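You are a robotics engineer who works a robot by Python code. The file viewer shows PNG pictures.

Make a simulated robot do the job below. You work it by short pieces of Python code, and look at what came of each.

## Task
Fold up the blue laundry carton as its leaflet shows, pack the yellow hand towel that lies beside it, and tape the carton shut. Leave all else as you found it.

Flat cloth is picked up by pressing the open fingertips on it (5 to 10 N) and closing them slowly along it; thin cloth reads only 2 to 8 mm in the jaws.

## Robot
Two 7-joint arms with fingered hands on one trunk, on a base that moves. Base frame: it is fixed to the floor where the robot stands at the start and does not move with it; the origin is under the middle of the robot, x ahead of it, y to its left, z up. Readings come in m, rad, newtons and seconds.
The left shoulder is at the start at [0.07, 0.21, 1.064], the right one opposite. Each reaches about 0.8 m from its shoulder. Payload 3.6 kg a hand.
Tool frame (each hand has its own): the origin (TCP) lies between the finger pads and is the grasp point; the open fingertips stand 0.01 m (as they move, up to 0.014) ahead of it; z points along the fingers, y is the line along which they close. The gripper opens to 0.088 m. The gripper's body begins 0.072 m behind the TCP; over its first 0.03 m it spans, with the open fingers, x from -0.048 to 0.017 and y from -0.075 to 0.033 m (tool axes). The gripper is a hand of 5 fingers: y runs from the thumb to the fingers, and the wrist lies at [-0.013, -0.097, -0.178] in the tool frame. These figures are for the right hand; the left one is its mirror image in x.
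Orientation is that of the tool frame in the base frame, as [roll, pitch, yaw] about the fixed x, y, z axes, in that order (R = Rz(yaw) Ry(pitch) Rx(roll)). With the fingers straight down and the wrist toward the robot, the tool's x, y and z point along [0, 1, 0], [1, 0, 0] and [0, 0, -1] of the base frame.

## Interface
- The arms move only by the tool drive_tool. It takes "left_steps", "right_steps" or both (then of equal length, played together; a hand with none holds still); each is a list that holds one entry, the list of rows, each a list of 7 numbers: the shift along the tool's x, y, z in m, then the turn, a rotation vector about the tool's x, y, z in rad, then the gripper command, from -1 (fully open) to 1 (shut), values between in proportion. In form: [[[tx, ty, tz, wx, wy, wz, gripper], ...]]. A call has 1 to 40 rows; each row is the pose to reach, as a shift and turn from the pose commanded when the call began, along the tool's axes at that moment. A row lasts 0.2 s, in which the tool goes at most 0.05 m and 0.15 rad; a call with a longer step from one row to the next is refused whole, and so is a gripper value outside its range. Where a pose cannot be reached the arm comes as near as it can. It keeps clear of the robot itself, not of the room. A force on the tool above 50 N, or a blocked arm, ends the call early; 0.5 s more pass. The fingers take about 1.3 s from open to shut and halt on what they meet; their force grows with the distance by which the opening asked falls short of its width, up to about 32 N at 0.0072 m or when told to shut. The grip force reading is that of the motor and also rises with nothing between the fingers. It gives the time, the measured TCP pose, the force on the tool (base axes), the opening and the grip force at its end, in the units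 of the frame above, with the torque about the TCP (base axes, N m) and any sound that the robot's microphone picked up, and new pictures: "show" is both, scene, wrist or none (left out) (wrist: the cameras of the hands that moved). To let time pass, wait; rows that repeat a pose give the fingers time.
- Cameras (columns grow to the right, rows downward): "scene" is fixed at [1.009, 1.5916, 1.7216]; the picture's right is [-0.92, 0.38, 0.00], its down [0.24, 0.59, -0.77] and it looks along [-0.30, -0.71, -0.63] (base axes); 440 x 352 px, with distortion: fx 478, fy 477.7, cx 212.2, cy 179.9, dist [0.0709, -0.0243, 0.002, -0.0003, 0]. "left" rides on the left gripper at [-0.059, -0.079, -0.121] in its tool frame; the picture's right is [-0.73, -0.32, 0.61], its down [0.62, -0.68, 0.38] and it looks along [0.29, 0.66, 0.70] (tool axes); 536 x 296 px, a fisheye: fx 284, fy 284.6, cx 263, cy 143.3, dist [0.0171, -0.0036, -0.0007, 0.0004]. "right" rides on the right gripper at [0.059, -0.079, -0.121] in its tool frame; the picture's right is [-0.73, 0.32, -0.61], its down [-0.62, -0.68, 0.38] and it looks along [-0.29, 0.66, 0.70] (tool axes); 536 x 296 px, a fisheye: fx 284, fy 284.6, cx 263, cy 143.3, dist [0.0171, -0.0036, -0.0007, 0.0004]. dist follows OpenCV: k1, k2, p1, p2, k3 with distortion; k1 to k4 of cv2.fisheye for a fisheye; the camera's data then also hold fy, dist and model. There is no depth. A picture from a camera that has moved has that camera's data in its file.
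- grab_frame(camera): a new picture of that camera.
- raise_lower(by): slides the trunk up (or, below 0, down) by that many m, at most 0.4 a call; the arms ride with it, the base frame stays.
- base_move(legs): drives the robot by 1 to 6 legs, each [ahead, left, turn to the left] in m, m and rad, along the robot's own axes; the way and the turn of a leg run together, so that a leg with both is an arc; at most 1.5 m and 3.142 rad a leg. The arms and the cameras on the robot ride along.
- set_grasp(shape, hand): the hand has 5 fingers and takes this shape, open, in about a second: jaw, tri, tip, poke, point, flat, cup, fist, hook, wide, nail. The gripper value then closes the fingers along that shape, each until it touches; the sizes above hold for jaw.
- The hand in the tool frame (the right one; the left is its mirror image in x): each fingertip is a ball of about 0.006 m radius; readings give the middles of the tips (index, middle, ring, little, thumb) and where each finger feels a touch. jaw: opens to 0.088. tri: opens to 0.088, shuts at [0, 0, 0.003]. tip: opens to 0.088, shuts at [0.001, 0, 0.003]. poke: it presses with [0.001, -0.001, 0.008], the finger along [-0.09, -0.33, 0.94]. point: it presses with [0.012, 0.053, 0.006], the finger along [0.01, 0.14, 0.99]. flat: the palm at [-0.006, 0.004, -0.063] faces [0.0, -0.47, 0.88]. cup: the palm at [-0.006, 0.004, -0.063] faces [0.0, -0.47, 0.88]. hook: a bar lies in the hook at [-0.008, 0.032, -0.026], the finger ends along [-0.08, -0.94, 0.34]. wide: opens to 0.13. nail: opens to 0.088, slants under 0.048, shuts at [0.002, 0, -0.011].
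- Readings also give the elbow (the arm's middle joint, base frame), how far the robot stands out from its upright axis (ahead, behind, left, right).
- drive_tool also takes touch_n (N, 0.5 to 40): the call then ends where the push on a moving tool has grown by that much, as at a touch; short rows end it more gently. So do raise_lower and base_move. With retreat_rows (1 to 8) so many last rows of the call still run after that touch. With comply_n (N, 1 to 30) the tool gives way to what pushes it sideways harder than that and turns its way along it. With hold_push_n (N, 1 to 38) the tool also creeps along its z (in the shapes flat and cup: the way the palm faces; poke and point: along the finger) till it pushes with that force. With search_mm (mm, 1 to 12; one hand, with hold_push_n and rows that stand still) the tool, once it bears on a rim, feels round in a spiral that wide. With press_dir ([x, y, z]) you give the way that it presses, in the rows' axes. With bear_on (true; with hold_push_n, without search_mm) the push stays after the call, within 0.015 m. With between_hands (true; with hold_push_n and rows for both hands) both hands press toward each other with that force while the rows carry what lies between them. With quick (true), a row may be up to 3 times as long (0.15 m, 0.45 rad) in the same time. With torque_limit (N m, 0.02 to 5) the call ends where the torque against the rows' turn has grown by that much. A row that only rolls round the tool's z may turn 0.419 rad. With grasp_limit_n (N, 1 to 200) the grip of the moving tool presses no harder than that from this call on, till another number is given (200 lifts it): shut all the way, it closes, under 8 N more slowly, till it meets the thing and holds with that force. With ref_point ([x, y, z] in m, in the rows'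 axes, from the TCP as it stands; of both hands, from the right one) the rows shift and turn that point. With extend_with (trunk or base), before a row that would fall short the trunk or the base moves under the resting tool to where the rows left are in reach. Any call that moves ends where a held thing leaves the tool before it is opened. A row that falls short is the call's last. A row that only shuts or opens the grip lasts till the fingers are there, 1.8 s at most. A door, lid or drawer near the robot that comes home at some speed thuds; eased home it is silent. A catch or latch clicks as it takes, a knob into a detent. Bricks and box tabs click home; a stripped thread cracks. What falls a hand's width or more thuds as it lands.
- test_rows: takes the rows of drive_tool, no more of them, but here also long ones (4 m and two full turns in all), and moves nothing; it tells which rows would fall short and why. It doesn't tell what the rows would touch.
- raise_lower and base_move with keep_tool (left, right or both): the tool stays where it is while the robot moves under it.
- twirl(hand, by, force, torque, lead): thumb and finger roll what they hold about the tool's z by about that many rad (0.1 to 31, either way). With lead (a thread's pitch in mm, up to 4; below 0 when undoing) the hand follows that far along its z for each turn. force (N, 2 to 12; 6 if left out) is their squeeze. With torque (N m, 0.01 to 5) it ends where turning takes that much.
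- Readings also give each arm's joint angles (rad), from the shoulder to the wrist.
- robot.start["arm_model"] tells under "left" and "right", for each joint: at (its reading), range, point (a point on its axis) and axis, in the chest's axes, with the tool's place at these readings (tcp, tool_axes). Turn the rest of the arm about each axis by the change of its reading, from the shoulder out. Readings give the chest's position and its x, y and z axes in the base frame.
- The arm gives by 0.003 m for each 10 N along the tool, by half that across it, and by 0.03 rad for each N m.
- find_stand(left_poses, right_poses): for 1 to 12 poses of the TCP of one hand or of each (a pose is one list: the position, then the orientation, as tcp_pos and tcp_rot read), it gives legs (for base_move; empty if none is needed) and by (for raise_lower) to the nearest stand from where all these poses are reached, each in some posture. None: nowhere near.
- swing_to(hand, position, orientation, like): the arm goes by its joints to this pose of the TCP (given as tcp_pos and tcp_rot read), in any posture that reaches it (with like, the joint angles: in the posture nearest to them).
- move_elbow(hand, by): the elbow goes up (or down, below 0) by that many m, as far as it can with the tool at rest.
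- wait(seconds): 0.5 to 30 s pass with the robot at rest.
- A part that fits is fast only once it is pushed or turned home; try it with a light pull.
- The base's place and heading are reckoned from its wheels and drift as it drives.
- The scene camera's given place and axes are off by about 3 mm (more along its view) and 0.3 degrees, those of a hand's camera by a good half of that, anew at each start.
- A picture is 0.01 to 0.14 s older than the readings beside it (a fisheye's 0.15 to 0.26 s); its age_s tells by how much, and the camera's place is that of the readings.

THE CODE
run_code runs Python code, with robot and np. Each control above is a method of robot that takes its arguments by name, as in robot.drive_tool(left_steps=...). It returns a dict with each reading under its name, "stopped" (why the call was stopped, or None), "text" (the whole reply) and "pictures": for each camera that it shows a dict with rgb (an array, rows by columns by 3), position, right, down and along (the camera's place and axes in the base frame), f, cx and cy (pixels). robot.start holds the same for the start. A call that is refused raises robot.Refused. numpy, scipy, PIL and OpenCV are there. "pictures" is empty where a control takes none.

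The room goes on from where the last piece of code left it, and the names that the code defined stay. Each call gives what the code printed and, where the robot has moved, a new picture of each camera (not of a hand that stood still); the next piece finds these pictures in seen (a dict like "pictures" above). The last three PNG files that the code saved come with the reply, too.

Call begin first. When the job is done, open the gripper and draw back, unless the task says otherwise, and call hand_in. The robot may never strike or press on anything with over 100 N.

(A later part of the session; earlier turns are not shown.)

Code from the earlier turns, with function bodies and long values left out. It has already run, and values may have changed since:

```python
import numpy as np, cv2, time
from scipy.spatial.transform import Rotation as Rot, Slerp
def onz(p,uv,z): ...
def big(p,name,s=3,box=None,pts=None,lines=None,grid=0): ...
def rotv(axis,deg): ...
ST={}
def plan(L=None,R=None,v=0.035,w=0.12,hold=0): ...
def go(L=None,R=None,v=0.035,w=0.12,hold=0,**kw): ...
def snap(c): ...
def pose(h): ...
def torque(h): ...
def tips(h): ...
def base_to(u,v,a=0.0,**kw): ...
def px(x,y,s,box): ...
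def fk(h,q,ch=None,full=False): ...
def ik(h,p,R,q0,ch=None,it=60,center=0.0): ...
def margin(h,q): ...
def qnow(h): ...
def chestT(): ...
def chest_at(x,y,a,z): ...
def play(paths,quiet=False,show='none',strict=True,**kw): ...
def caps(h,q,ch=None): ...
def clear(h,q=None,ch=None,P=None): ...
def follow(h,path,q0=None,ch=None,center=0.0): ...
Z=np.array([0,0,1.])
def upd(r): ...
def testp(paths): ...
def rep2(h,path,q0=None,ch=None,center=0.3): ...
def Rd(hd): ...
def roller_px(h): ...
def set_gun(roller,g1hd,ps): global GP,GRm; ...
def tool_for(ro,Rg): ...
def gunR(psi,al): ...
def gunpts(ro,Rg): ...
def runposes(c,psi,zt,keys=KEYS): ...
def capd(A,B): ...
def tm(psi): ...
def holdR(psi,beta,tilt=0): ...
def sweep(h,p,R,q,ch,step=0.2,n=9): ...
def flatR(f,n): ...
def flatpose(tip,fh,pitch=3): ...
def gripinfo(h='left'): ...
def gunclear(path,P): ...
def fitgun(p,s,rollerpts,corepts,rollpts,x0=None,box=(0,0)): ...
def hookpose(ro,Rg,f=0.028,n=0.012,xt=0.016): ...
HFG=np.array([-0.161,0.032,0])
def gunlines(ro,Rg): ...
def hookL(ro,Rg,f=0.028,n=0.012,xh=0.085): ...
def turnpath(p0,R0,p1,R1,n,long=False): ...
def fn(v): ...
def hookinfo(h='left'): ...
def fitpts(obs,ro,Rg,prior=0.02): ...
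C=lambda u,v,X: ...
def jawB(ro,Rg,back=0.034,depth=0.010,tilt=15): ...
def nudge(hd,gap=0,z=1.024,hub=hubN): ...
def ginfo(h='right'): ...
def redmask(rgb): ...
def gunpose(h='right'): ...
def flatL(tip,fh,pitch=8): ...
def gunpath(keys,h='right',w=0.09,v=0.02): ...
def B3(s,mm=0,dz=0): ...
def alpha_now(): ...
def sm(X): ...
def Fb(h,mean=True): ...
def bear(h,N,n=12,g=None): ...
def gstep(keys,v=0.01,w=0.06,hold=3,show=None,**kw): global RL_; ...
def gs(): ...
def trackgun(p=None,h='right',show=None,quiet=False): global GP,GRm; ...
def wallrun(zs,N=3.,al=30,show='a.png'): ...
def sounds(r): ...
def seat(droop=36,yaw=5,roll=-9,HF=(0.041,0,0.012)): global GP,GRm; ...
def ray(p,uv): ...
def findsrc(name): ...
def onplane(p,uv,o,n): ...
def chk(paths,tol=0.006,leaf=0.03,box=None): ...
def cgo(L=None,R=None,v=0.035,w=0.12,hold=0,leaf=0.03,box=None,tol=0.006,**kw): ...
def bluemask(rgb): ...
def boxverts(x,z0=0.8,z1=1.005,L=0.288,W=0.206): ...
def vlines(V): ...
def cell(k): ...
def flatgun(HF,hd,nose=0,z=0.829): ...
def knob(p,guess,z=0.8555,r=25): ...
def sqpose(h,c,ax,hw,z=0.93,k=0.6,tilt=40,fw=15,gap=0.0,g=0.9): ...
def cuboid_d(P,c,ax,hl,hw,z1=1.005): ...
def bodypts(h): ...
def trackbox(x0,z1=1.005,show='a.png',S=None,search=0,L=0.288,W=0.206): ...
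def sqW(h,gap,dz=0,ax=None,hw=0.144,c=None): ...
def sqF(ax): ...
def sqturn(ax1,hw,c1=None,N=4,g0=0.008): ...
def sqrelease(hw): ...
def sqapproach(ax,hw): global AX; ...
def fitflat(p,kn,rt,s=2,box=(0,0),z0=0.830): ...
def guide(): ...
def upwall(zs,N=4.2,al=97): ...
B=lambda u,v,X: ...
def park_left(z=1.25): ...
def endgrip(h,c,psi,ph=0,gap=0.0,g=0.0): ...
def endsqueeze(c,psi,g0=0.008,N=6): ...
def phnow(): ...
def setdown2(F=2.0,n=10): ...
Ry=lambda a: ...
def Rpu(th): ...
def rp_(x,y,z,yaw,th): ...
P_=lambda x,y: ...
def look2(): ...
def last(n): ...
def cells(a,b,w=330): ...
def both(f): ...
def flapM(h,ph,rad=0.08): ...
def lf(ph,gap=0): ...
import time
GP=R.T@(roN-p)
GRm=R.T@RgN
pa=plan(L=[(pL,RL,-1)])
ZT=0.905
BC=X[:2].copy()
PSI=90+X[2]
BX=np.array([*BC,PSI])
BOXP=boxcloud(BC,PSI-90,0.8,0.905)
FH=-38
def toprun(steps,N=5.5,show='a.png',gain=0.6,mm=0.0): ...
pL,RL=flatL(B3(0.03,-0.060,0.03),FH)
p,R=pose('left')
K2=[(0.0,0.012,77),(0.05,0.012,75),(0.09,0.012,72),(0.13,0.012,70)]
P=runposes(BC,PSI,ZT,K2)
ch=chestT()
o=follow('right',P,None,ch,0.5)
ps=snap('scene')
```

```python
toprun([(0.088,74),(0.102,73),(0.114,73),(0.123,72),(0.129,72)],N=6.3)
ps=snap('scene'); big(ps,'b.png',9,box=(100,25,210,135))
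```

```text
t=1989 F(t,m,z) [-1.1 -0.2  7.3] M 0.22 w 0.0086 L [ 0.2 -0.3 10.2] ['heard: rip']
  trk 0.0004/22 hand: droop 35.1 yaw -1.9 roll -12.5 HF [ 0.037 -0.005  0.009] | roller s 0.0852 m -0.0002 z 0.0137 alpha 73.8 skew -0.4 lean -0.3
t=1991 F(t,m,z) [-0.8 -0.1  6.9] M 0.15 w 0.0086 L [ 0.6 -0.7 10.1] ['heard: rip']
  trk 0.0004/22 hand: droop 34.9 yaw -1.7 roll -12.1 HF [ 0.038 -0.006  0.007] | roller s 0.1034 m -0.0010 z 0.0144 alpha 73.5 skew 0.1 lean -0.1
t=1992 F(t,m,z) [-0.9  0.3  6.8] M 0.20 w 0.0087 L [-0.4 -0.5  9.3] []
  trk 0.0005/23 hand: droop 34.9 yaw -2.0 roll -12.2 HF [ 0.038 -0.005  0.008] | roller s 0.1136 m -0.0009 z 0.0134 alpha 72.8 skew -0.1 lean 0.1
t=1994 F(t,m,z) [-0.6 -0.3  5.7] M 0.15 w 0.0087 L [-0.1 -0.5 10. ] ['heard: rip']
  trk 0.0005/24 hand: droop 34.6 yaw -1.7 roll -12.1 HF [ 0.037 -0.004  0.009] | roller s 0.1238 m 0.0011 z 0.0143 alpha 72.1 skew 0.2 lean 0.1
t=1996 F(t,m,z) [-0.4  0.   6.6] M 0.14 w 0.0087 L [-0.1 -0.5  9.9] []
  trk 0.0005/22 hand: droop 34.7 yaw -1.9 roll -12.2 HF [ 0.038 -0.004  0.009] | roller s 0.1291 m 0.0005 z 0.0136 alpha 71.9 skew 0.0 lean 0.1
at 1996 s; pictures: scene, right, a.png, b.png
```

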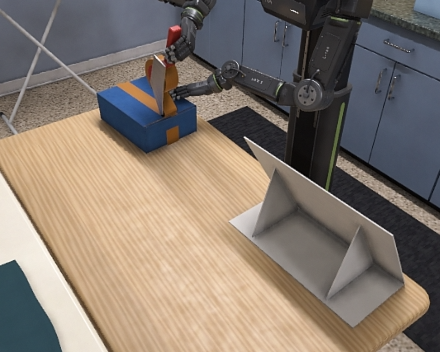

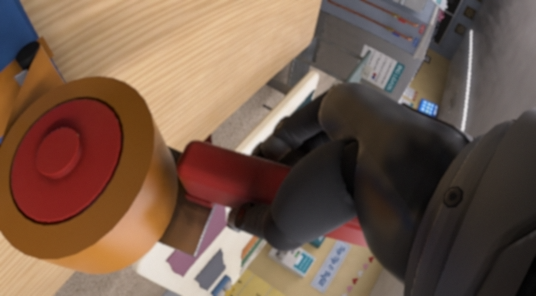

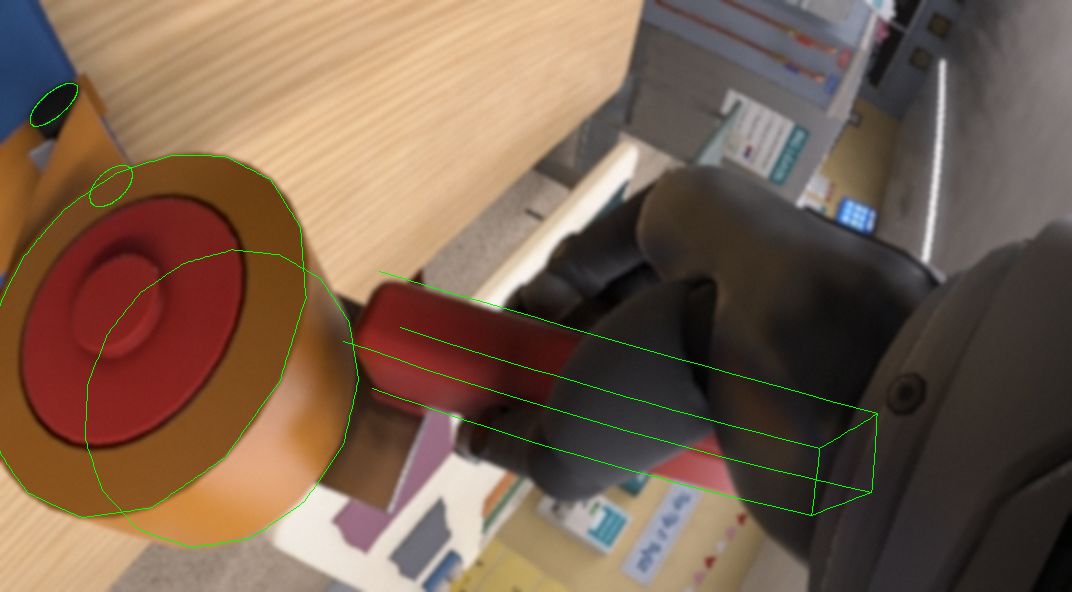

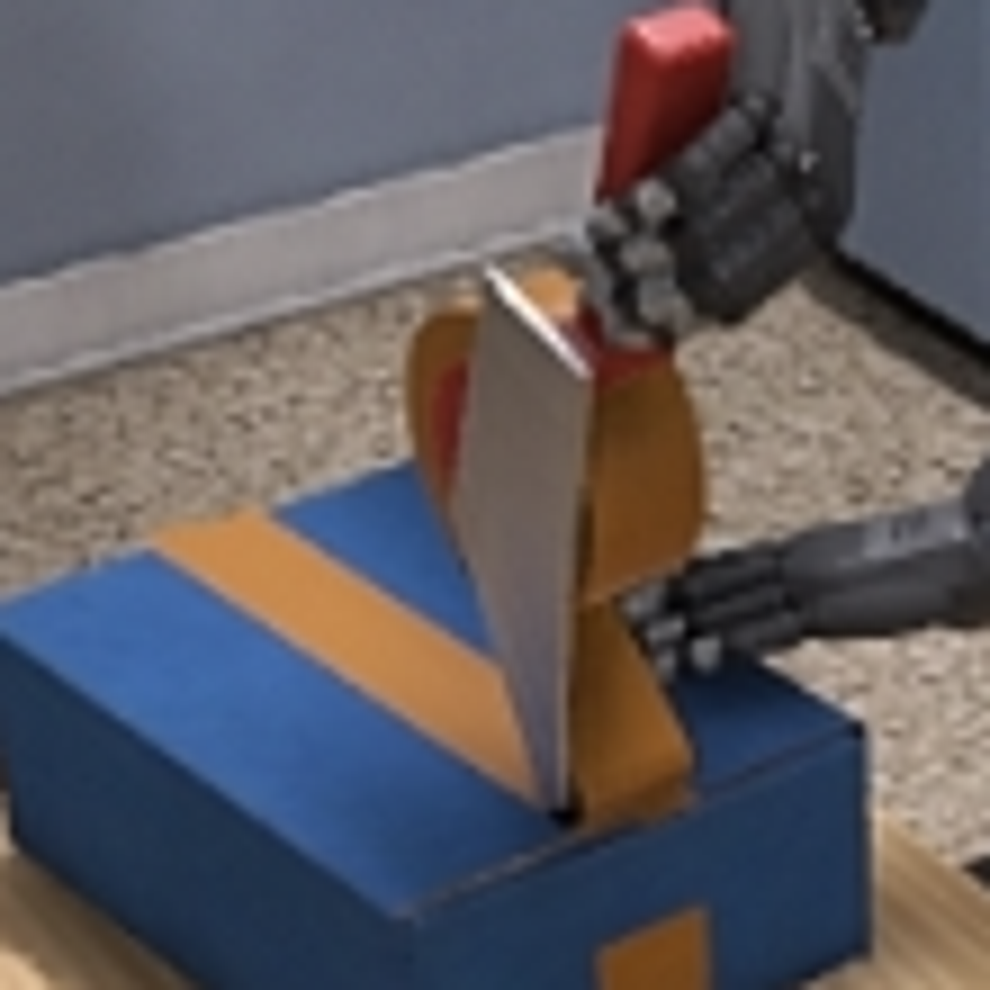

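```python
z0=gs()[2]
gstep([(0.128,0,z0+0.005,73)],v=0.003,w=0.04)
for k in [(0.130,0,0.022,88),(0.134,0,0.030,103),(0.140,0,0.045,115)]:
    path=gunpath([(B3(*k[:3]),gunR(PSI,k[3]))]); chk({'right':path})
    gstep([k],v=0.005,w=0.06,show='a.png')
    if any('snap' in l for l in sounds(RL_)): break
ps=snap('scene'); big(ps,'b.png',7,box=(85,10,215,160))
```

```text
t=1997 F(t,m,z) [-0.1  0.   0.1] M -0.09 w 0.0079 L [-0.3 -0.4 10.2] []
  trk 0.0000/0 hand: droop -46.9 yaw -20.5 roll 10.3 HF [ 0.033 -0.02  -0.045] | roller s 0.1479 m -0.2041 z 0.1830 alpha 30.6 skew 27.1 lean 60.8
right err 0.004 0.024 marg 0.03 leaf 0.339 box 0.049 qend [ 0.04  0.33 -0.33  1.72 -0.12  0.91 -1.12]
t=2010 F(t,m,z) [ 0.1 -0.2 -0.4] M 0.02 w 0.0086 L [ 0.2 -0.9  9.9] []
  trk 0.0000/0 hand: droop -45.0 yaw -20.7 roll 19.5 HF [ 0.034 -0.02  -0.044] | roller s 0.1313 m 0.0116 z 0.0223 alpha 88.0 skew 10.4 lean -2.0
right err 0.000 0.000 marg 0.08 leaf 0.418 box 0.027 qend [ 0.42  0.76 -1.01  1.59 -2.42 -1.33  1.75]
t=2012 F(t,m,z) [-0.1  0.   0. ] M 0.08 w 0.0086 L [ 0.5 -0.9 10.2] []
  trk 0.0000/0 hand: droop -46.6 yaw -13.7 roll 10.4 HF [ 0.034 -0.015 -0.046] | roller s 0.1514 m -0.0193 z 0.0390 alpha 109.1 skew -11.0 lean -0.1
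right err 0.000 0.000 marg 0.08 leaf 0.469 box 0.019 qend [ 0.26  0.68 -0.81  1.59 -2.4  -1.32  1.66]
t=2014 F(t,m,z) [-0.4  0.  -0.2] M 0.04 w 0.0086 L [ 0.5 -0.6  9.9] []
  trk 0.0000/0 hand: droop -43.6 yaw -21.5 roll 22.7 HF [ 0.035 -0.02  -0.043] | roller s 0.1172 m 0.0217 z 0.0334 alpha 107.9 skew 15.4 lean 0.9
at 2014 s; pictures: scene, right, a.png, b.png
```

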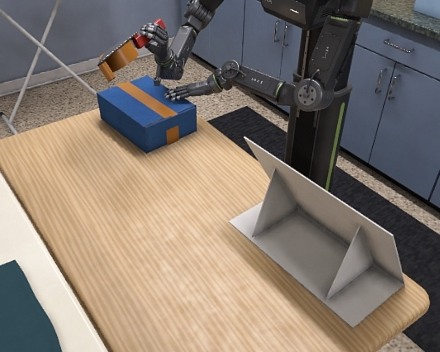

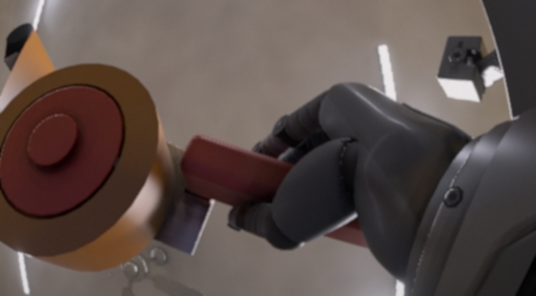

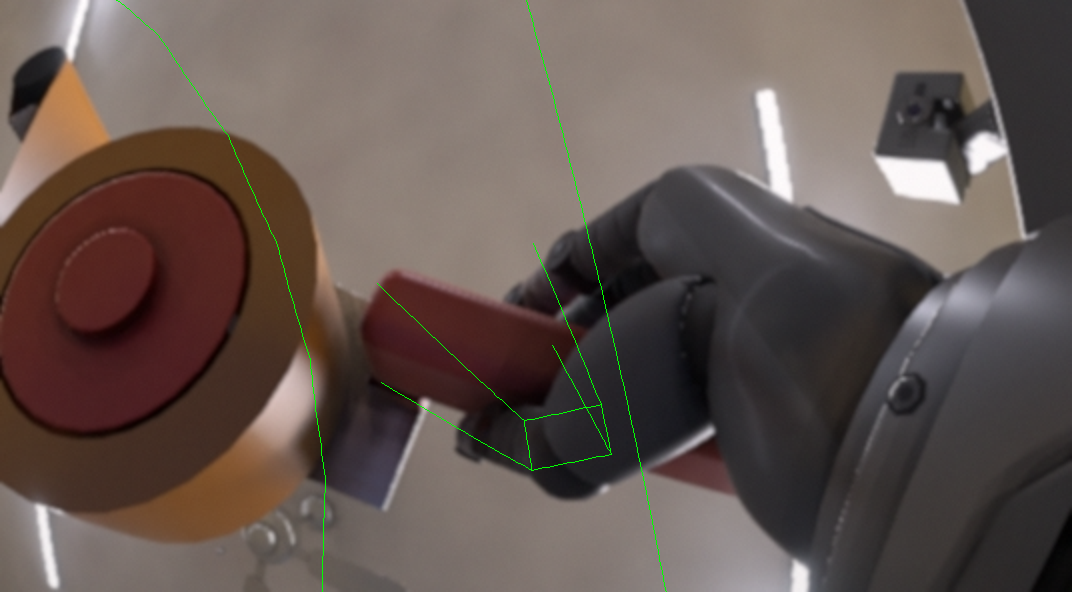

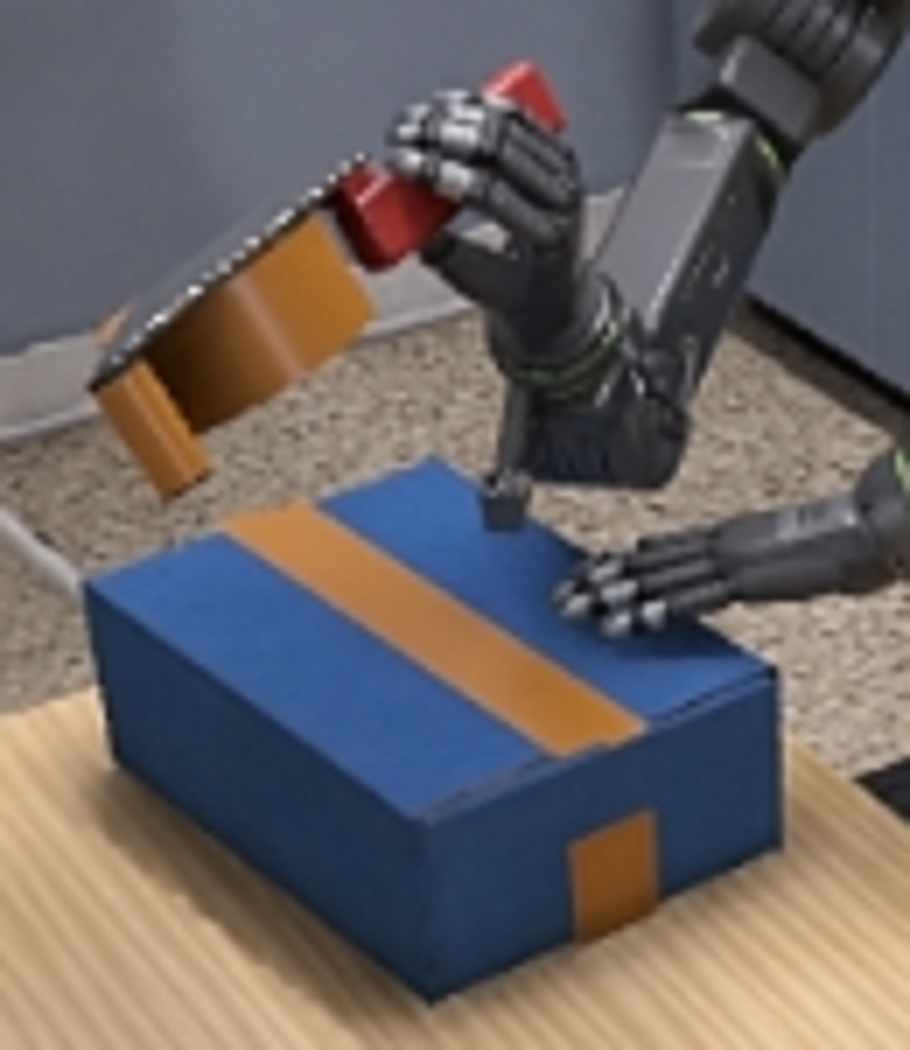

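```python
print(findsrc('upd')[-1][1]); last('redmask')
_trk0=trackgun
def trackgun(p=None,h='right',show=None,quiet=False,maxrot=9,maxd=0.012):
    global GP,GRm
    G0,R0=GP.copy(),GRm.copy(); p=snap(h) if p is None else p
    try:
        _trk0(p,h,None,quiet)
        da=np.degrees(Rot.from_matrix(R0.T@GRm).magnitude()); dd=np.linalg.norm((GP+GRm@HFG)-(G0+R0@HFG))
        if da>maxrot or dd>maxd: print('  TRACK REJECTED %.1f deg %.3f'%(da,dd)); GP,GRm=G0,R0; TRK['bad']=True
        else: TRK['bad']=False
    except Exception as e:
        print('  TRACK FAILED',e); GP,GRm=G0,R0; TRK['bad']=True
    o,R=gunpose(h)
    if show: big(p,show,2,lines=gunlines(o,R))
    return o,R
TRK={'bad':False}
seat(31,-1,-12,(0.038,-0.004,0.009)); o,R=trackgun(show='a.png'); ginfo(); print(sm(o),R.round(2),pose('right')[0],qnow('right').round(2))
```

```text
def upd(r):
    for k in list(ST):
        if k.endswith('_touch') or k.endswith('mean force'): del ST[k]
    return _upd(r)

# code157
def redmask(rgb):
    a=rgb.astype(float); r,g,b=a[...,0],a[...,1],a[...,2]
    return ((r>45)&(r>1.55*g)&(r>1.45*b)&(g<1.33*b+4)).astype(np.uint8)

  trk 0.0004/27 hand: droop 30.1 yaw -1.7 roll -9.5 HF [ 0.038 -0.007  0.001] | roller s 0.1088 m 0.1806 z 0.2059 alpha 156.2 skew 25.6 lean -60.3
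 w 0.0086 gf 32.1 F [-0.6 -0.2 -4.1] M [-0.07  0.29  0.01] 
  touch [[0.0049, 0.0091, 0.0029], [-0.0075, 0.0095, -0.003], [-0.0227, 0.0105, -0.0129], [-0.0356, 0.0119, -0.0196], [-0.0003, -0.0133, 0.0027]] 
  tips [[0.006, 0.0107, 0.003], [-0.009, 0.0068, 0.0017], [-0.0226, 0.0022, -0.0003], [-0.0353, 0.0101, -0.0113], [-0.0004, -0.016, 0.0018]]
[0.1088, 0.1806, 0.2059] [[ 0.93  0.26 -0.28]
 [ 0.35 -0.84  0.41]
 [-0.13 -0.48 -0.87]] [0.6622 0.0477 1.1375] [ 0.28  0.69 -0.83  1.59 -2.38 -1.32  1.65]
at 2014 s; pictures: a.png
```

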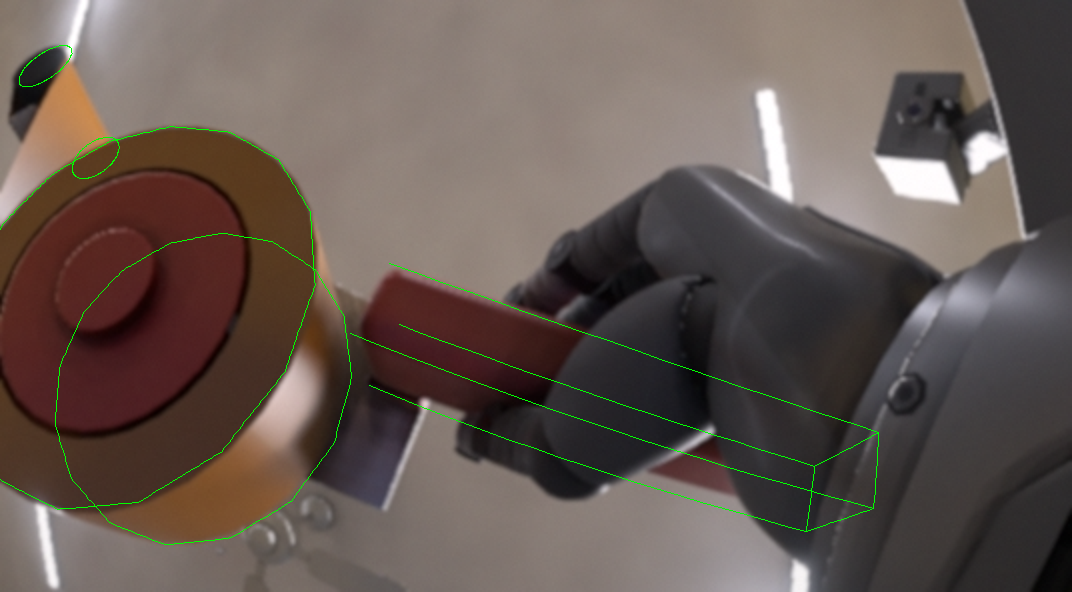

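```python
SND=[]
_upd1=upd
def upd(r):
    for l in r['text'].split('\n'):
        if 'heard' in l: SND.append((r['t'],l))
    return _upd1(r)
path=gunpath([(B3(0.03,0.03,0.09),gunR(PSI,100))],v=0.015,w=0.07); print(len(path),gunclear(path,BOXP))
o=rep2('right',path); print([float(round(capd(caps('left',qnow('left')),caps('right',x[0])),2)) for x in o[::3]],[float(round(margin('right',x[0]),2)) for x in o[::3]])
if testp({'right':path}) and min(clear('right',x[0],None,BOXP) for x in o)>0.01:
    for a in range(0,len(path),6):
        play({'right':path[a:a+6]},quiet=True); trackgun(show='a.png')
        if TRK['bad'] or (GP+GRm@HFG)[0]>0.052: break
ginfo(); print(SND)
```

```text
20 0.087
right err 0.001 0.004 marg 0.17 leaf 0.492 box 0.039 qend [ 1.15  1.42 -1.25  2.07 -1.45  0.24  1.84]
[0.04, 0.08, 0.13, 0.17, 0.21, 0.24, 0.26] [0.17, 0.35, 0.41, 0.31, 0.28, 0.32, 0.41]
20 rows: every row is in reach
  trk 0.0005/27 hand: droop 29.6 yaw -0.3 roll -10.0 HF [ 0.039 -0.005  0.005] | roller s 0.0918 m 0.1386 z 0.1747 alpha 125.0 skew 16.6 lean -48.6
  trk 0.0003/27 hand: droop 33.6 yaw 0.7 roll -9.4 HF [ 0.039 -0.006  0.003] | roller s 0.0655 m 0.1000 z 0.1437 alpha 112.2 skew 9.9 lean -32.6
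  trk 0.0005/27 hand: droop 32.4 yaw -1.5 roll -8.9 HF [ 0.041 -0.002  0.007] | roller s 0.0428 m 0.0559 z 0.0997 alpha 102.5 skew 2.6 lean -9.7
  trk 0.0003/27 hand: droop 32.9 yaw -1.2 roll -8.9 HF [ 0.039 -0.005  0.007] | roller s 0.0342 m 0.0435 z 0.0849 alpha 100.3 skew 1.0 lean -2.7
 w 0.0085 gf 32.0 F [-0.  -0.1 -3.8] M [ 0.03 -0.01 -0.01] 
  touch [[0.0043, 0.0102, 0.0029], [-0.0068, 0.01, -0.004], [-0.0234, 0.0099, -0.0147], None, [0.0013, -0.0118, 0.0018]] 
  tips [[0.0056, 0.0122, 0.0026], [-0.009, 0.0068, 0.0017], [-0.0216, 0.002, -0.002], [-0.0357, 0.0086, -0.0115], [0.0005, -0.0158, 0.0017]]
[]
at 2022 s; pictures: scene, right, left, a.png
```

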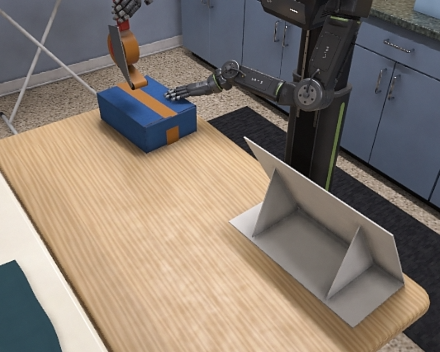

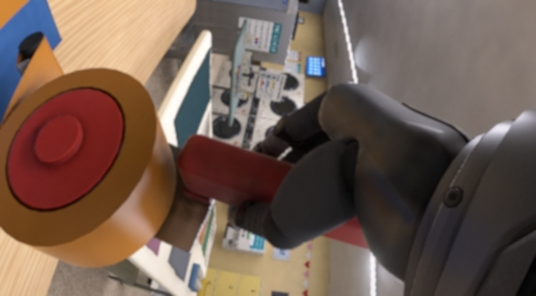

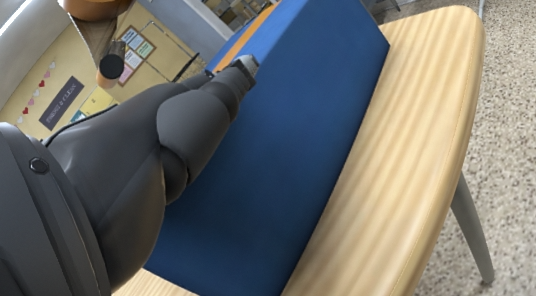

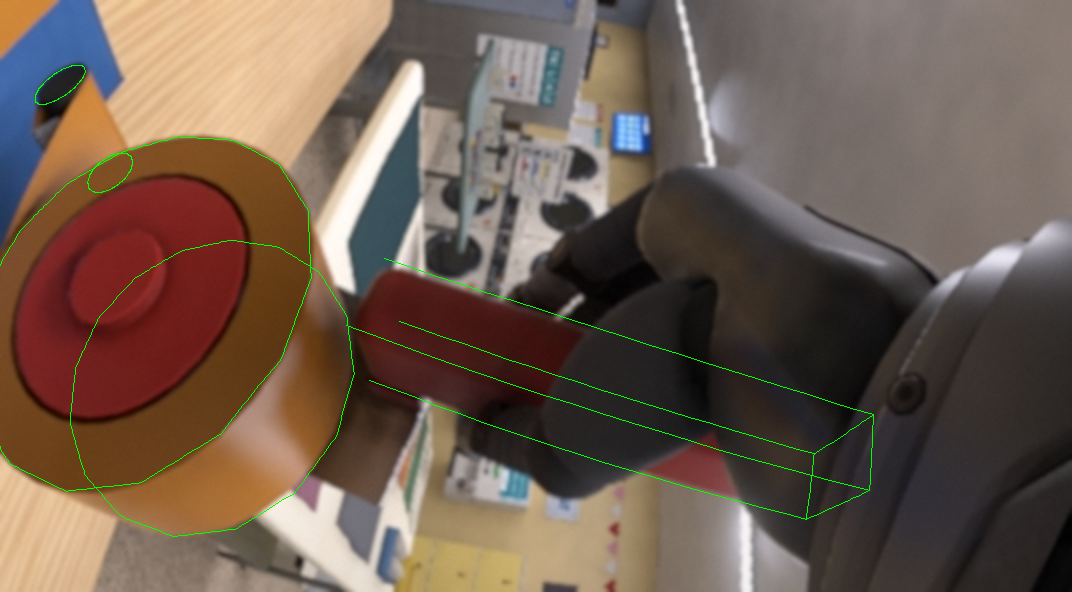

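```python
KB=[(-0.20,0.06,100),(-0.20,-0.01,130),(-0.18,-0.048,150),(-0.156,-0.048,150),(-0.156,-0.003,150),(-0.151,0.008,125),(-0.13,0.014,90),(-0.09,0.014,78)]
P=runposes(BC,PSI,ZT,KB); t0=time.time()
print([ (round(float(gunpts(p+R@GP,R@GRm)[:,2].min()),3),p.round(2).tolist()) for p,R in P])
for xb,yb in [(0.14,0.10),(0.14,0.0),(0.14,-0.10),(0.19,0.0),(0.19,-0.10)]:
  for zc in (1.15,1.23,1.31):
    ch=chest_at(xb,yb,0,zc); s=''
    o=follow('right',P,None,ch,0.5)
    s=str([float(round(margin('right',x[0]),2) if x[1]<0.002 else -round(x[1],2)) for x in o])+str(o[3][0].round(1))
    q1,e,a=ik('left',*flatL(B3(0.05,0.0,0.007),-35),qnow('left'),ch,60,0.5); s+=' L %.2f/%.3f %s'%(margin('left',q1),e,clear('left',q1,ch))
    print(xb,yb,zc,s,'elbow',fk('right',o[3][0],ch,True)[2][3].round(2),'wrist',fk('right',o[3][0],ch,True)[2][5].round(2))
print(time.time()-t0)
```

```text
[(0.962, [0.69, -0.24, 1.15]), (0.882, [0.7, -0.32, 1.03]), (0.805, [0.7, -0.34, 0.93]), (0.805, [0.7, -0.31, 0.93]), (0.85, [0.7, -0.31, 0.97]), (0.902, [0.69, -0.26, 1.06]), (0.919, [0.69, -0.13, 1.12]), (0.917, [0.68, -0.05, 1.12])]
0.14 0.1 1.15 [0.7, 0.54, 0.23, 0.33, 0.41, 0.79, 0.41, 0.33][ 0.4  1.1 -0.7  1.1  0.2  1.1  0.7] L 0.27/0.000 0.177 elbow [ 0.29 -0.38  1.03] wrist [ 0.55 -0.45  0.92]
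0.14 0.1 1.23 [0.65, 0.46, -0.0, 0.13, 0.26, 0.76, 0.38, 0.28][ 0.4  0.9 -0.6  0.8  0.   1.3  0.7] L 0.46/0.000 0.237 elbow [ 0.32 -0.34  1.06] wrist [ 0.55 -0.45  0.92]
0.14 0.1 1.31 [0.68, 0.35, -0.03, -0.02, -0.0, 0.68, 0.43, 0.31][ 0.5  0.7 -0.7  0.5  0.   1.4  0.5] L 0.70/0.000 0.285 elbow [ 0.35 -0.3   1.11] wrist [ 0.54 -0.44  0.94]
0.14 0.0 1.15 [0.5, 0.78, 0.53, 0.61, 0.69, 0.57, 0.34, 0.23][ 0.4  1.2 -0.8  1.5  0.5  0.8  0.4] L 0.21/0.000 0.258 elbow [ 0.29 -0.48  1.04] wrist [ 0.55 -0.45  0.92]
0.14 0.0 1.23 [0.45, 0.82, 0.41, 0.48, 0.59, 0.66, 0.31, 0.33][ 0.3  0.9 -0.6  1.2  0.1  0.9  0.5] L 0.40/0.000 0.293 elbow [ 0.29 -0.44  1.04] wrist [ 0.55 -0.45  0.92]
0.14 0.0 1.31 [0.47, 0.61, 0.12, 0.23, 0.39, 0.81, 0.36, 0.37][ 0.4  0.7 -0.6  0.8 -0.1  1.2  0.5] L 0.64/0.000 0.317 elbow [ 0.32 -0.39  1.09] wrist [ 0.55 -0.45  0.92]
0.14 -0.1 1.15 [0.4, 0.07, 0.03, 0.1, 0.09, 0.42, 0.39, 0.39][ 1.2  1.2 -1.8  1.7 -2.  -0.8  2.9] L 0.27/0.000 0.328 elbow [ 0.35 -0.58  1.09] wrist [ 0.55 -0.45  0.92]
0.14 -0.1 1.23 [0.35, 0.68, 0.62, 0.69, 0.8, 0.5, 0.36, 0.36][ 0.4  0.9 -0.9  1.5  0.5  0.7  0.1] L 0.45/0.000 0.335 elbow [ 0.31 -0.54  1.05] wrist [ 0.55 -0.45  0.92]
0.14 -0.1 1.31 [0.38, 0.86, 0.45, 0.51, 0.65, 0.66, 0.4, 0.32][ 0.3  0.7 -0.7  1.1  0.1  0.9  0.3] L 0.69/0.000 0.343 elbow [ 0.31 -0.48  1.07] wrist [ 0.55 -0.45  0.92]
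0.19 0.0 1.15 [0.32, 0.61, 0.45, 0.54, 0.6, 0.4, 0.15, 0.09][ 0.4  1.4 -1.   1.7  0.7  0.9  0.1] L 0.05/0.000 0.237 elbow [ 0.31 -0.5   1.07] wrist [ 0.55 -0.45  0.92]
0.19 0.0 1.23 [0.26, -0.01, -0.01, 0.03, -0.0, 0.03, 0.12, 0.09][ 1.4  1.1 -2.5  1.4 -1.9 -1.4  3. ] L 0.25/0.000 0.278 elbow [ 0.42 -0.47  1.18] wrist [ 0.55 -0.45  0.92]
0.19 0.0 1.31 [0.29, 0.06, -0.02, -0.01, -0.0, 0.26, 0.17, 0.08][ 1.   1.  -2.2  1.2 -2.  -1.4  3. ] L 0.51/0.000 0.306 elbow [ 0.41 -0.45  1.19] wrist [ 0.54 -0.44  0.92]
0.19 -0.1 1.15 [0.22, 0.08, 0.1, 0.19, 0.17, 0.23, 0.2, 0.35][ 1.   1.3 -1.7  1.9 -2.  -0.8  2.8] L 0.12/0.000 0.323 elbow [ 0.36 -0.59  1.09] wrist [ 0.55 -0.45  0.92]
0.19 -0.1 1.23 [0.16, 0.5, 0.61, 0.69, 0.73, 0.32, 0.17, 0.3][ 0.2  1.  -0.9  1.6  0.6  0.7 -0. ] L 0.31/0.000 0.33 elbow [ 0.32 -0.56  1.06] wrist [ 0.55 -0.45  0.92]
0.19 -0.1 1.31 [0.19, 0.69, 0.5, 0.56, 0.68, 0.48, 0.22, 0.21][ 0.1  0.7 -0.5  1.3  0.   0.9  0.3] L 0.57/0.000 0.34 elbow [ 0.31 -0.49  1.07] wrist [ 0.55 -0.45  0.92]
4.32313084602356
at 2022 s; pictures: none, as the robot has not moved
```

```python
p,R=pose('left'); go(L=[(p+0.03*Z,R,-1)],v=0.008,quiet=True)
pL,RL=flatL(B3(0.20,-0.02,0.20),FH); cgo(L=[(pL,RL,-1)],quiet=True)
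gstep([(0.03,0.03,0.14,100)],v=0.015)
base_to(0.14,-0.03,0); trackgun()
pL,RL=flatL(B3(0.13,0.0,0.22),FH); cgo(L=[(pL,RL,-1)],quiet=True)
r=upd(robot.raise_lower(by=float(1.25-chestT()[0][2]))); trackgun(); print(chestT()[0])
pl=snap('left'); pr=snap('right'); V=vlines(boxverts(BX,z1=ZT))+[(B3(-0.14),B3(0.14))]
big(pl,'a.png',3,box=(200,0,536,296),lines=V,grid=20); big(pr,'b.png',5,box=(0,0,220,130),lines=V,grid=20); print(SND)
```

```text
left err 0.000 0.000 marg 0.06 leaf 0.216 box 0.017 qend [ 0.64  0.71 -1.13  2.46  0.2  -1.2   0.83]
t=2027 F(t,m,z) [ 0.  -0.4 -0.1] M -0.01 w 0.0085 L [-0.  -0.  -0.2] []
  trk 0.0005/27 hand: droop 32.7 yaw -1.9 roll -8.6 HF [ 0.04  -0.002  0.009] | roller s 0.0304 m 0.0321 z 0.1386 alpha 99.2 skew 0.4 lean 0.3
t=2029.9
  L p=[ 0.5564 -0.0151  1.0588] y=[ 0.75 -0.57  0.35] z=[ 0.27 -0.21 -0.94] F=[0.2 1.1 0. ] w=0.0805 gf=0.0 q=[ 0.6  0.7 -1.1  2.5  0.2 -1.2  0.8]
  R p=[ 0.71   -0.2821  1.2349] y=[0.07 0.98 0.19] z=[ 0.83  0.05 -0.56] F=[-0.9  0.3 -3.1] w=0.0085 gf=31.9 q=[ 2.3  1.4 -2.3  2.1 -1.1  0.3  1.8]
  right_touch: [[0.005, 0.0102, 0.0029], [-0.0084, 0.0105, -0.0048], [-0.0243, 0.0112, -0.0147], -, [-0.0005, -0.012, 0.0021]]
base [ 0.1391 -0.025   0.008 ]
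  trk 0.0004/27 hand: droop 33.8 yaw -1.1 roll -9.4 HF [ 0.038 -0.003  0.007] | roller s -0.2474 m 0.0158 z 0.1411 alpha 99.8 skew -1.2 lean -1.0
left err 0.004 0.006 marg 0.03 leaf 0.293 box 0.166 qend [ 0.61  1.56 -0.98  2.38  0.82 -0.36  0.54]
  trk 0.0003/27 hand: droop 34.0 yaw -0.9 roll -9.1 HF [ 0.04  -0.005  0.008] | roller s -0.2459 m 0.0148 z 0.0782 alpha 99.9 skew -0.9 lean -1.1
[ 0.187  -0.0238  1.2513]
[]
at 2034 s; pictures: scene, right, left, a.png, b.png
```

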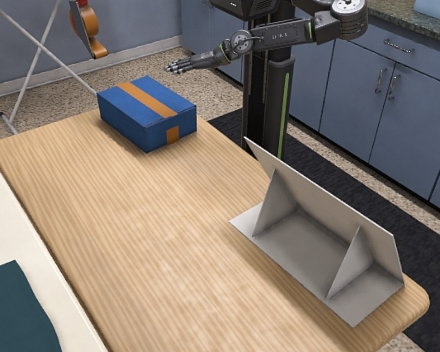

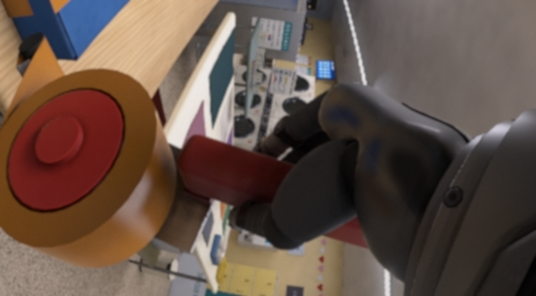

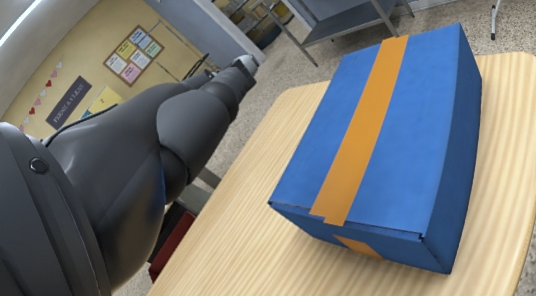

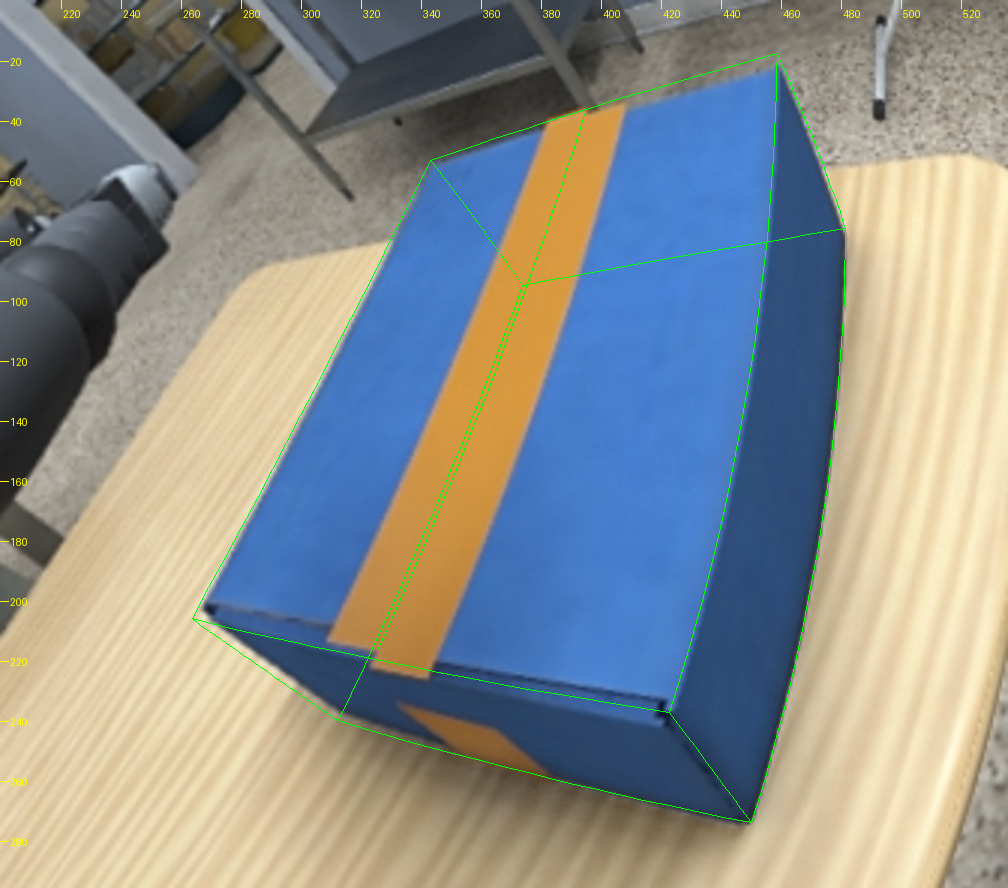

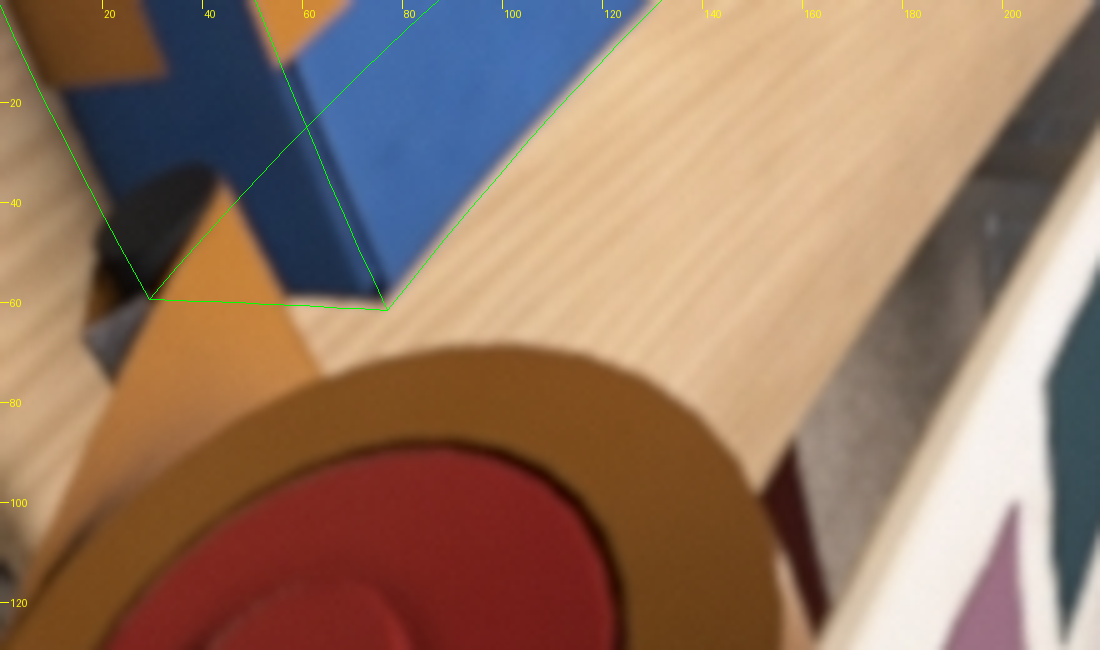

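```python
BC=B3(0.0,-0.002)[:2]; BX=np.array([*BC,PSI]); FH=-38
print('table right edge',[onz(pl,px(x,y,3,(200,0)),0.8).round(3) for x,y in[(300,258),(370,243),(850,167),(930,157)]])
pL,RL=flatL(B3(0.065,0.009,0.05),FH); cgo(L=[(pL,RL,-1)],v=0.02,quiet=True)
pL,RL=flatL(B3(0.065,0.009,0.010),FH); go(L=[(pL,RL,-1)],v=0.005,hold=3,quiet=True); print(Fb('left'))
bear('left',13,16); upd(robot.wait(seconds=0.6)); print(Fb('left'),[sm(x) for x in tips('left')])
TAB=np.array([[x,y,z] for x in np.arange(0.46,1.0,0.01) for y,z in[(-0.165,0.8),(-0.165,0.77),(-0.15,0.8),(-0.135,0.8),(-0.12,0.8)]])
KB=[(-0.23,0,0.03,120),(-0.21,0,-0.015,145),(-0.185,0,-0.046,155),(-0.156,0,-0.046,155),(-0.156,0,-0.003,155)]
path=gunpath([(B3(*k[:3]),gunR(PSI,k[3])) for k in KB]); o=rep2('right',path); print('table: gun',gunclear(path,TAB),'arm',min(clear('right',x[0],None,TAB) for x in o)); testp({'right':path})
```

```text
table right edge [array([ 1.049, -0.187,  0.8  ]), array([ 0.956, -0.186,  0.8  ]), array([ 0.566, -0.173,  0.8  ]), array([ 0.519, -0.172,  0.8  ])]
left err 0.000 0.000 marg 0.16 leaf 0.304 box 0.015 qend [ 0.32  1.13 -0.89  2.19  0.38 -0.49  0.62]
[ 0.  -0.1 -0.2]
None [ 0.3  0.3 10. ] [-0.7  1.  15. ] [0.1075, -0.052, -0.0464] [[0.0552, -0.0097, -0.001], [0.0627, 0.0099, 0.0], [0.0824, 0.0154, -0.001], None, None]
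[-1.3  1.4 14.8] [[0.0552, -0.0105, 0.002], [0.0618, 0.0104, 0.0021], [0.082, 0.0156, 0.0025], [0.109, 0.0141, 0.0061], [0.0632, -0.0537, 0.0075]]
right err 0.000 0.000 marg 0.33 leaf 0.832 box 0.199 qend [ 0.14  0.91 -0.45  1.38  0.11  0.88  0.53]
table: gun 0.041 arm 0.197
17 rows: every row is in reach
at 2042 s; pictures: scene, left
```

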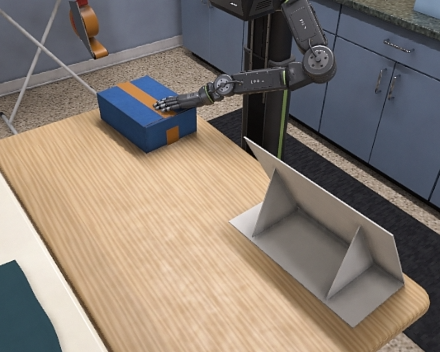

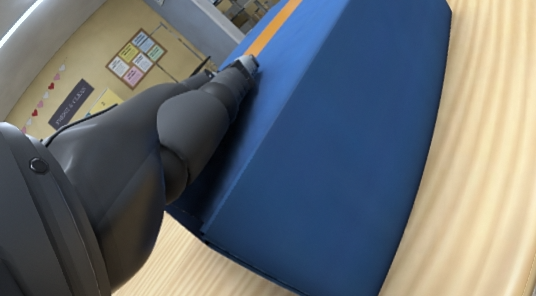

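```python
AL=152
for k in [(-0.23,0,0.03,120),(-0.21,0,-0.010,140),(-0.19,0,-0.040,AL),(-0.172,0,-0.047,AL)]:
    gstep([k],v=0.012,w=0.07,show='a.png')
    if TRK['bad'] or (GP+GRm@HFG)[0]>0.052: break
ginfo()
pr=snap('right'); big(pr,'b.png',5,box=(0,0,200,160),lines=vlines(boxverts(BX,z1=ZT))+guide()+gunlines(*gunpose())[8:])
```

```text
t=2045 F(t,m,z) [-0.2  0.2 -0.6] M 0.07 w 0.0082 L [-1.   1.1 14.2] []
  trk 0.0004/27 hand: droop 33.9 yaw -1.1 roll -10.0 HF [ 0.04  -0.005  0.007] | roller s -0.2313 m -0.0016 z 0.0314 alpha 119.3 skew -0.1 lean 0.0
t=2047 F(t,m,z) [-0.2  0.  -0.1] M 0.18 w 0.0086 L [ 0.2  0.  12.5] []
  trk 0.0004/27 hand: droop 33.6 yaw -2.6 roll -11.6 HF [ 0.04  -0.007  0.003] | roller s -0.2138 m -0.0032 z -0.0141 alpha 139.0 skew -1.7 lean -1.1
t=2050 F(t,m,z) [-0.1  0.2 -0.5] M 0.27 w 0.0081 L [-1.1  0.9 12.8] []
  trk 0.0004/27 hand: droop 33.4 yaw -3.1 roll -11.8 HF [ 0.04  -0.007  0.005] | roller s -0.1912 m -0.0013 z -0.0432 alpha 151.2 skew -0.4 lean -0.2
t=2051 F(t,m,z) [ 0.1  0.2 -0.4] M 0.25 w 0.0081 L [-0.9  0.6 12.6] []
  trk 0.0005/27 hand: droop 33.4 yaw -3.2 roll -11.8 HF [ 0.04  -0.004  0.007] | roller s -0.1702 m 0.0004 z -0.0446 alpha 152.2 skew 0.1 lean 0.1
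 w 0.0081 gf 32.2 F [-0.2 -0.3 -3.8] M [-0.25 -0.06  0.01] 
  touch [[0.0043, 0.009, 0.0031], [-0.0075, 0.0089, -0.0041], [-0.0236, 0.0112, -0.0148], [-0.0383, 0.0121, -0.0249], [0.0003, -0.013, 0.0023]] 
  tips [[0.0057, 0.0109, 0.0035], [-0.0085, 0.0065, 0.0015], [-0.023, 0.0024, -0.0021], [-0.0363, 0.0101, -0.0111], [0.0001, -0.0157, 0.0024]]
at 2051 s; pictures: scene, right, a.png, b.png
```

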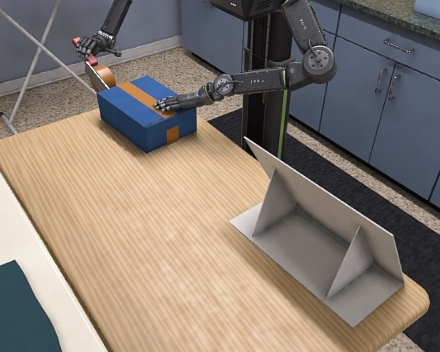

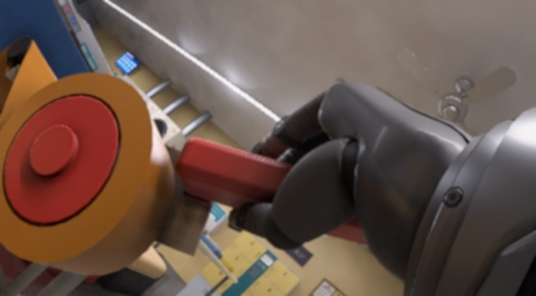

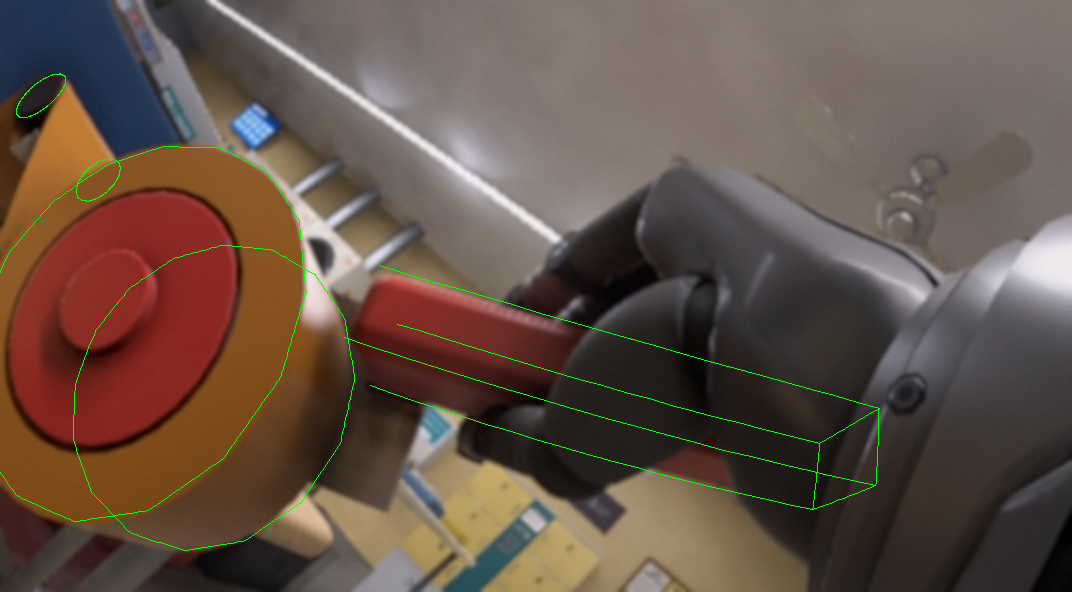

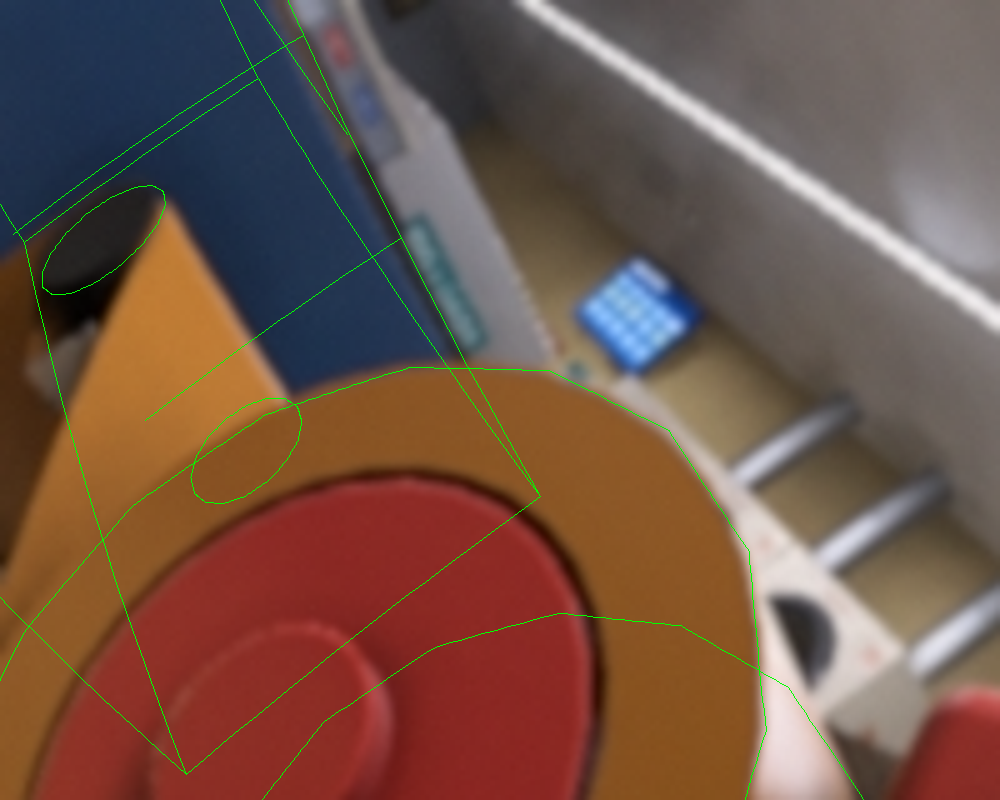

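```python
def rstep(ds=0,dm=0,dz=0,dal=0,v=0.004,hold=3,show='a.png'):
    """relative step of the roller, tool-based"""
    t,m=tm(PSI); p,R=pose('right'); ro,Rg=gunpose(); d=ds*t+dm*m+dz*Z
    n=max(1,int(np.ceil(max(np.linalg.norm(d)/v,abs(np.radians(dal))/0.04))))
    path=[]
    for i in range(1,n+1):
        Q=rotv(m,dal*i/n); path.append((ro+d*i/n+Q@(p-ro),Q@R,1))
    path+=[path[-1]]*hold; k=len(SND); play({'right':path},quiet=True)
    print('t=%.0f F(t,m,z)'%ST['t'] if 't' in ST else 'F',(Fb('right')+[0,0,4.0]).round(1),'M %.2f'%(torque('right')@-m),'w %.4f'%ST['right_width'],'L',Fb('left'),[s for _,s in SND[k:]])
    return trackgun(show=show)
print(np.degrees(np.arctan2(-(rotv(tm(PSI)[1],10)@gunR(PSI,90))[2,0],-(rotv(tm(PSI)[1],10)@gunR(PSI,90))[:,0]@tm(PSI)[0])))
rstep(ds=0.011)
for k in range(7):
    F=-Fb('right')[0]
    if F>4.6 or TRK['bad']: break
    rstep(ds=float(np.clip((5.2-F)*0.001,0.001,0.004)))
```

```text
100.0
t=2052 F(t,m,z) [-0.1 -0.3 -0.1] M 0.26 w 0.0080 L [-1.1  1.3 13. ] []
  trk 0.0006/27 hand: droop 33.2 yaw -2.8 roll -11.4 HF [ 0.038 -0.004  0.003] | roller s -0.1592 m -0.0005 z -0.0424 alpha 152.6 skew 0.1 lean 0.6
t=2054 F(t,m,z) [-2.5  0.2  0.3] M 0.39 w 0.0079 L [-0.4  0.3 13.4] []
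  trk 0.0004/27 hand: droop 33.4 yaw -3.6 roll -12.1 HF [ 0.039 -0.007  0.005] | roller s -0.1584 m 0.0014 z -0.0483 alpha 151.5 skew -0.2 lean -0.2
t=2055 F(t,m,z) [-5.   0.   0.1] M 0.50 w 0.0080 L [ 0.5  0.2 11.8] ['heard: rip, snap, rip']
  trk 0.0006/27 hand: droop 33.6 yaw -4.3 roll -12.8 HF [ 0.039 -0.006  0.005] | roller s -0.1580 m -0.0005 z -0.0521 alpha 150.5 skew -0.4 lean -0.8
at 2055 s; pictures: scene, right, a.png
```

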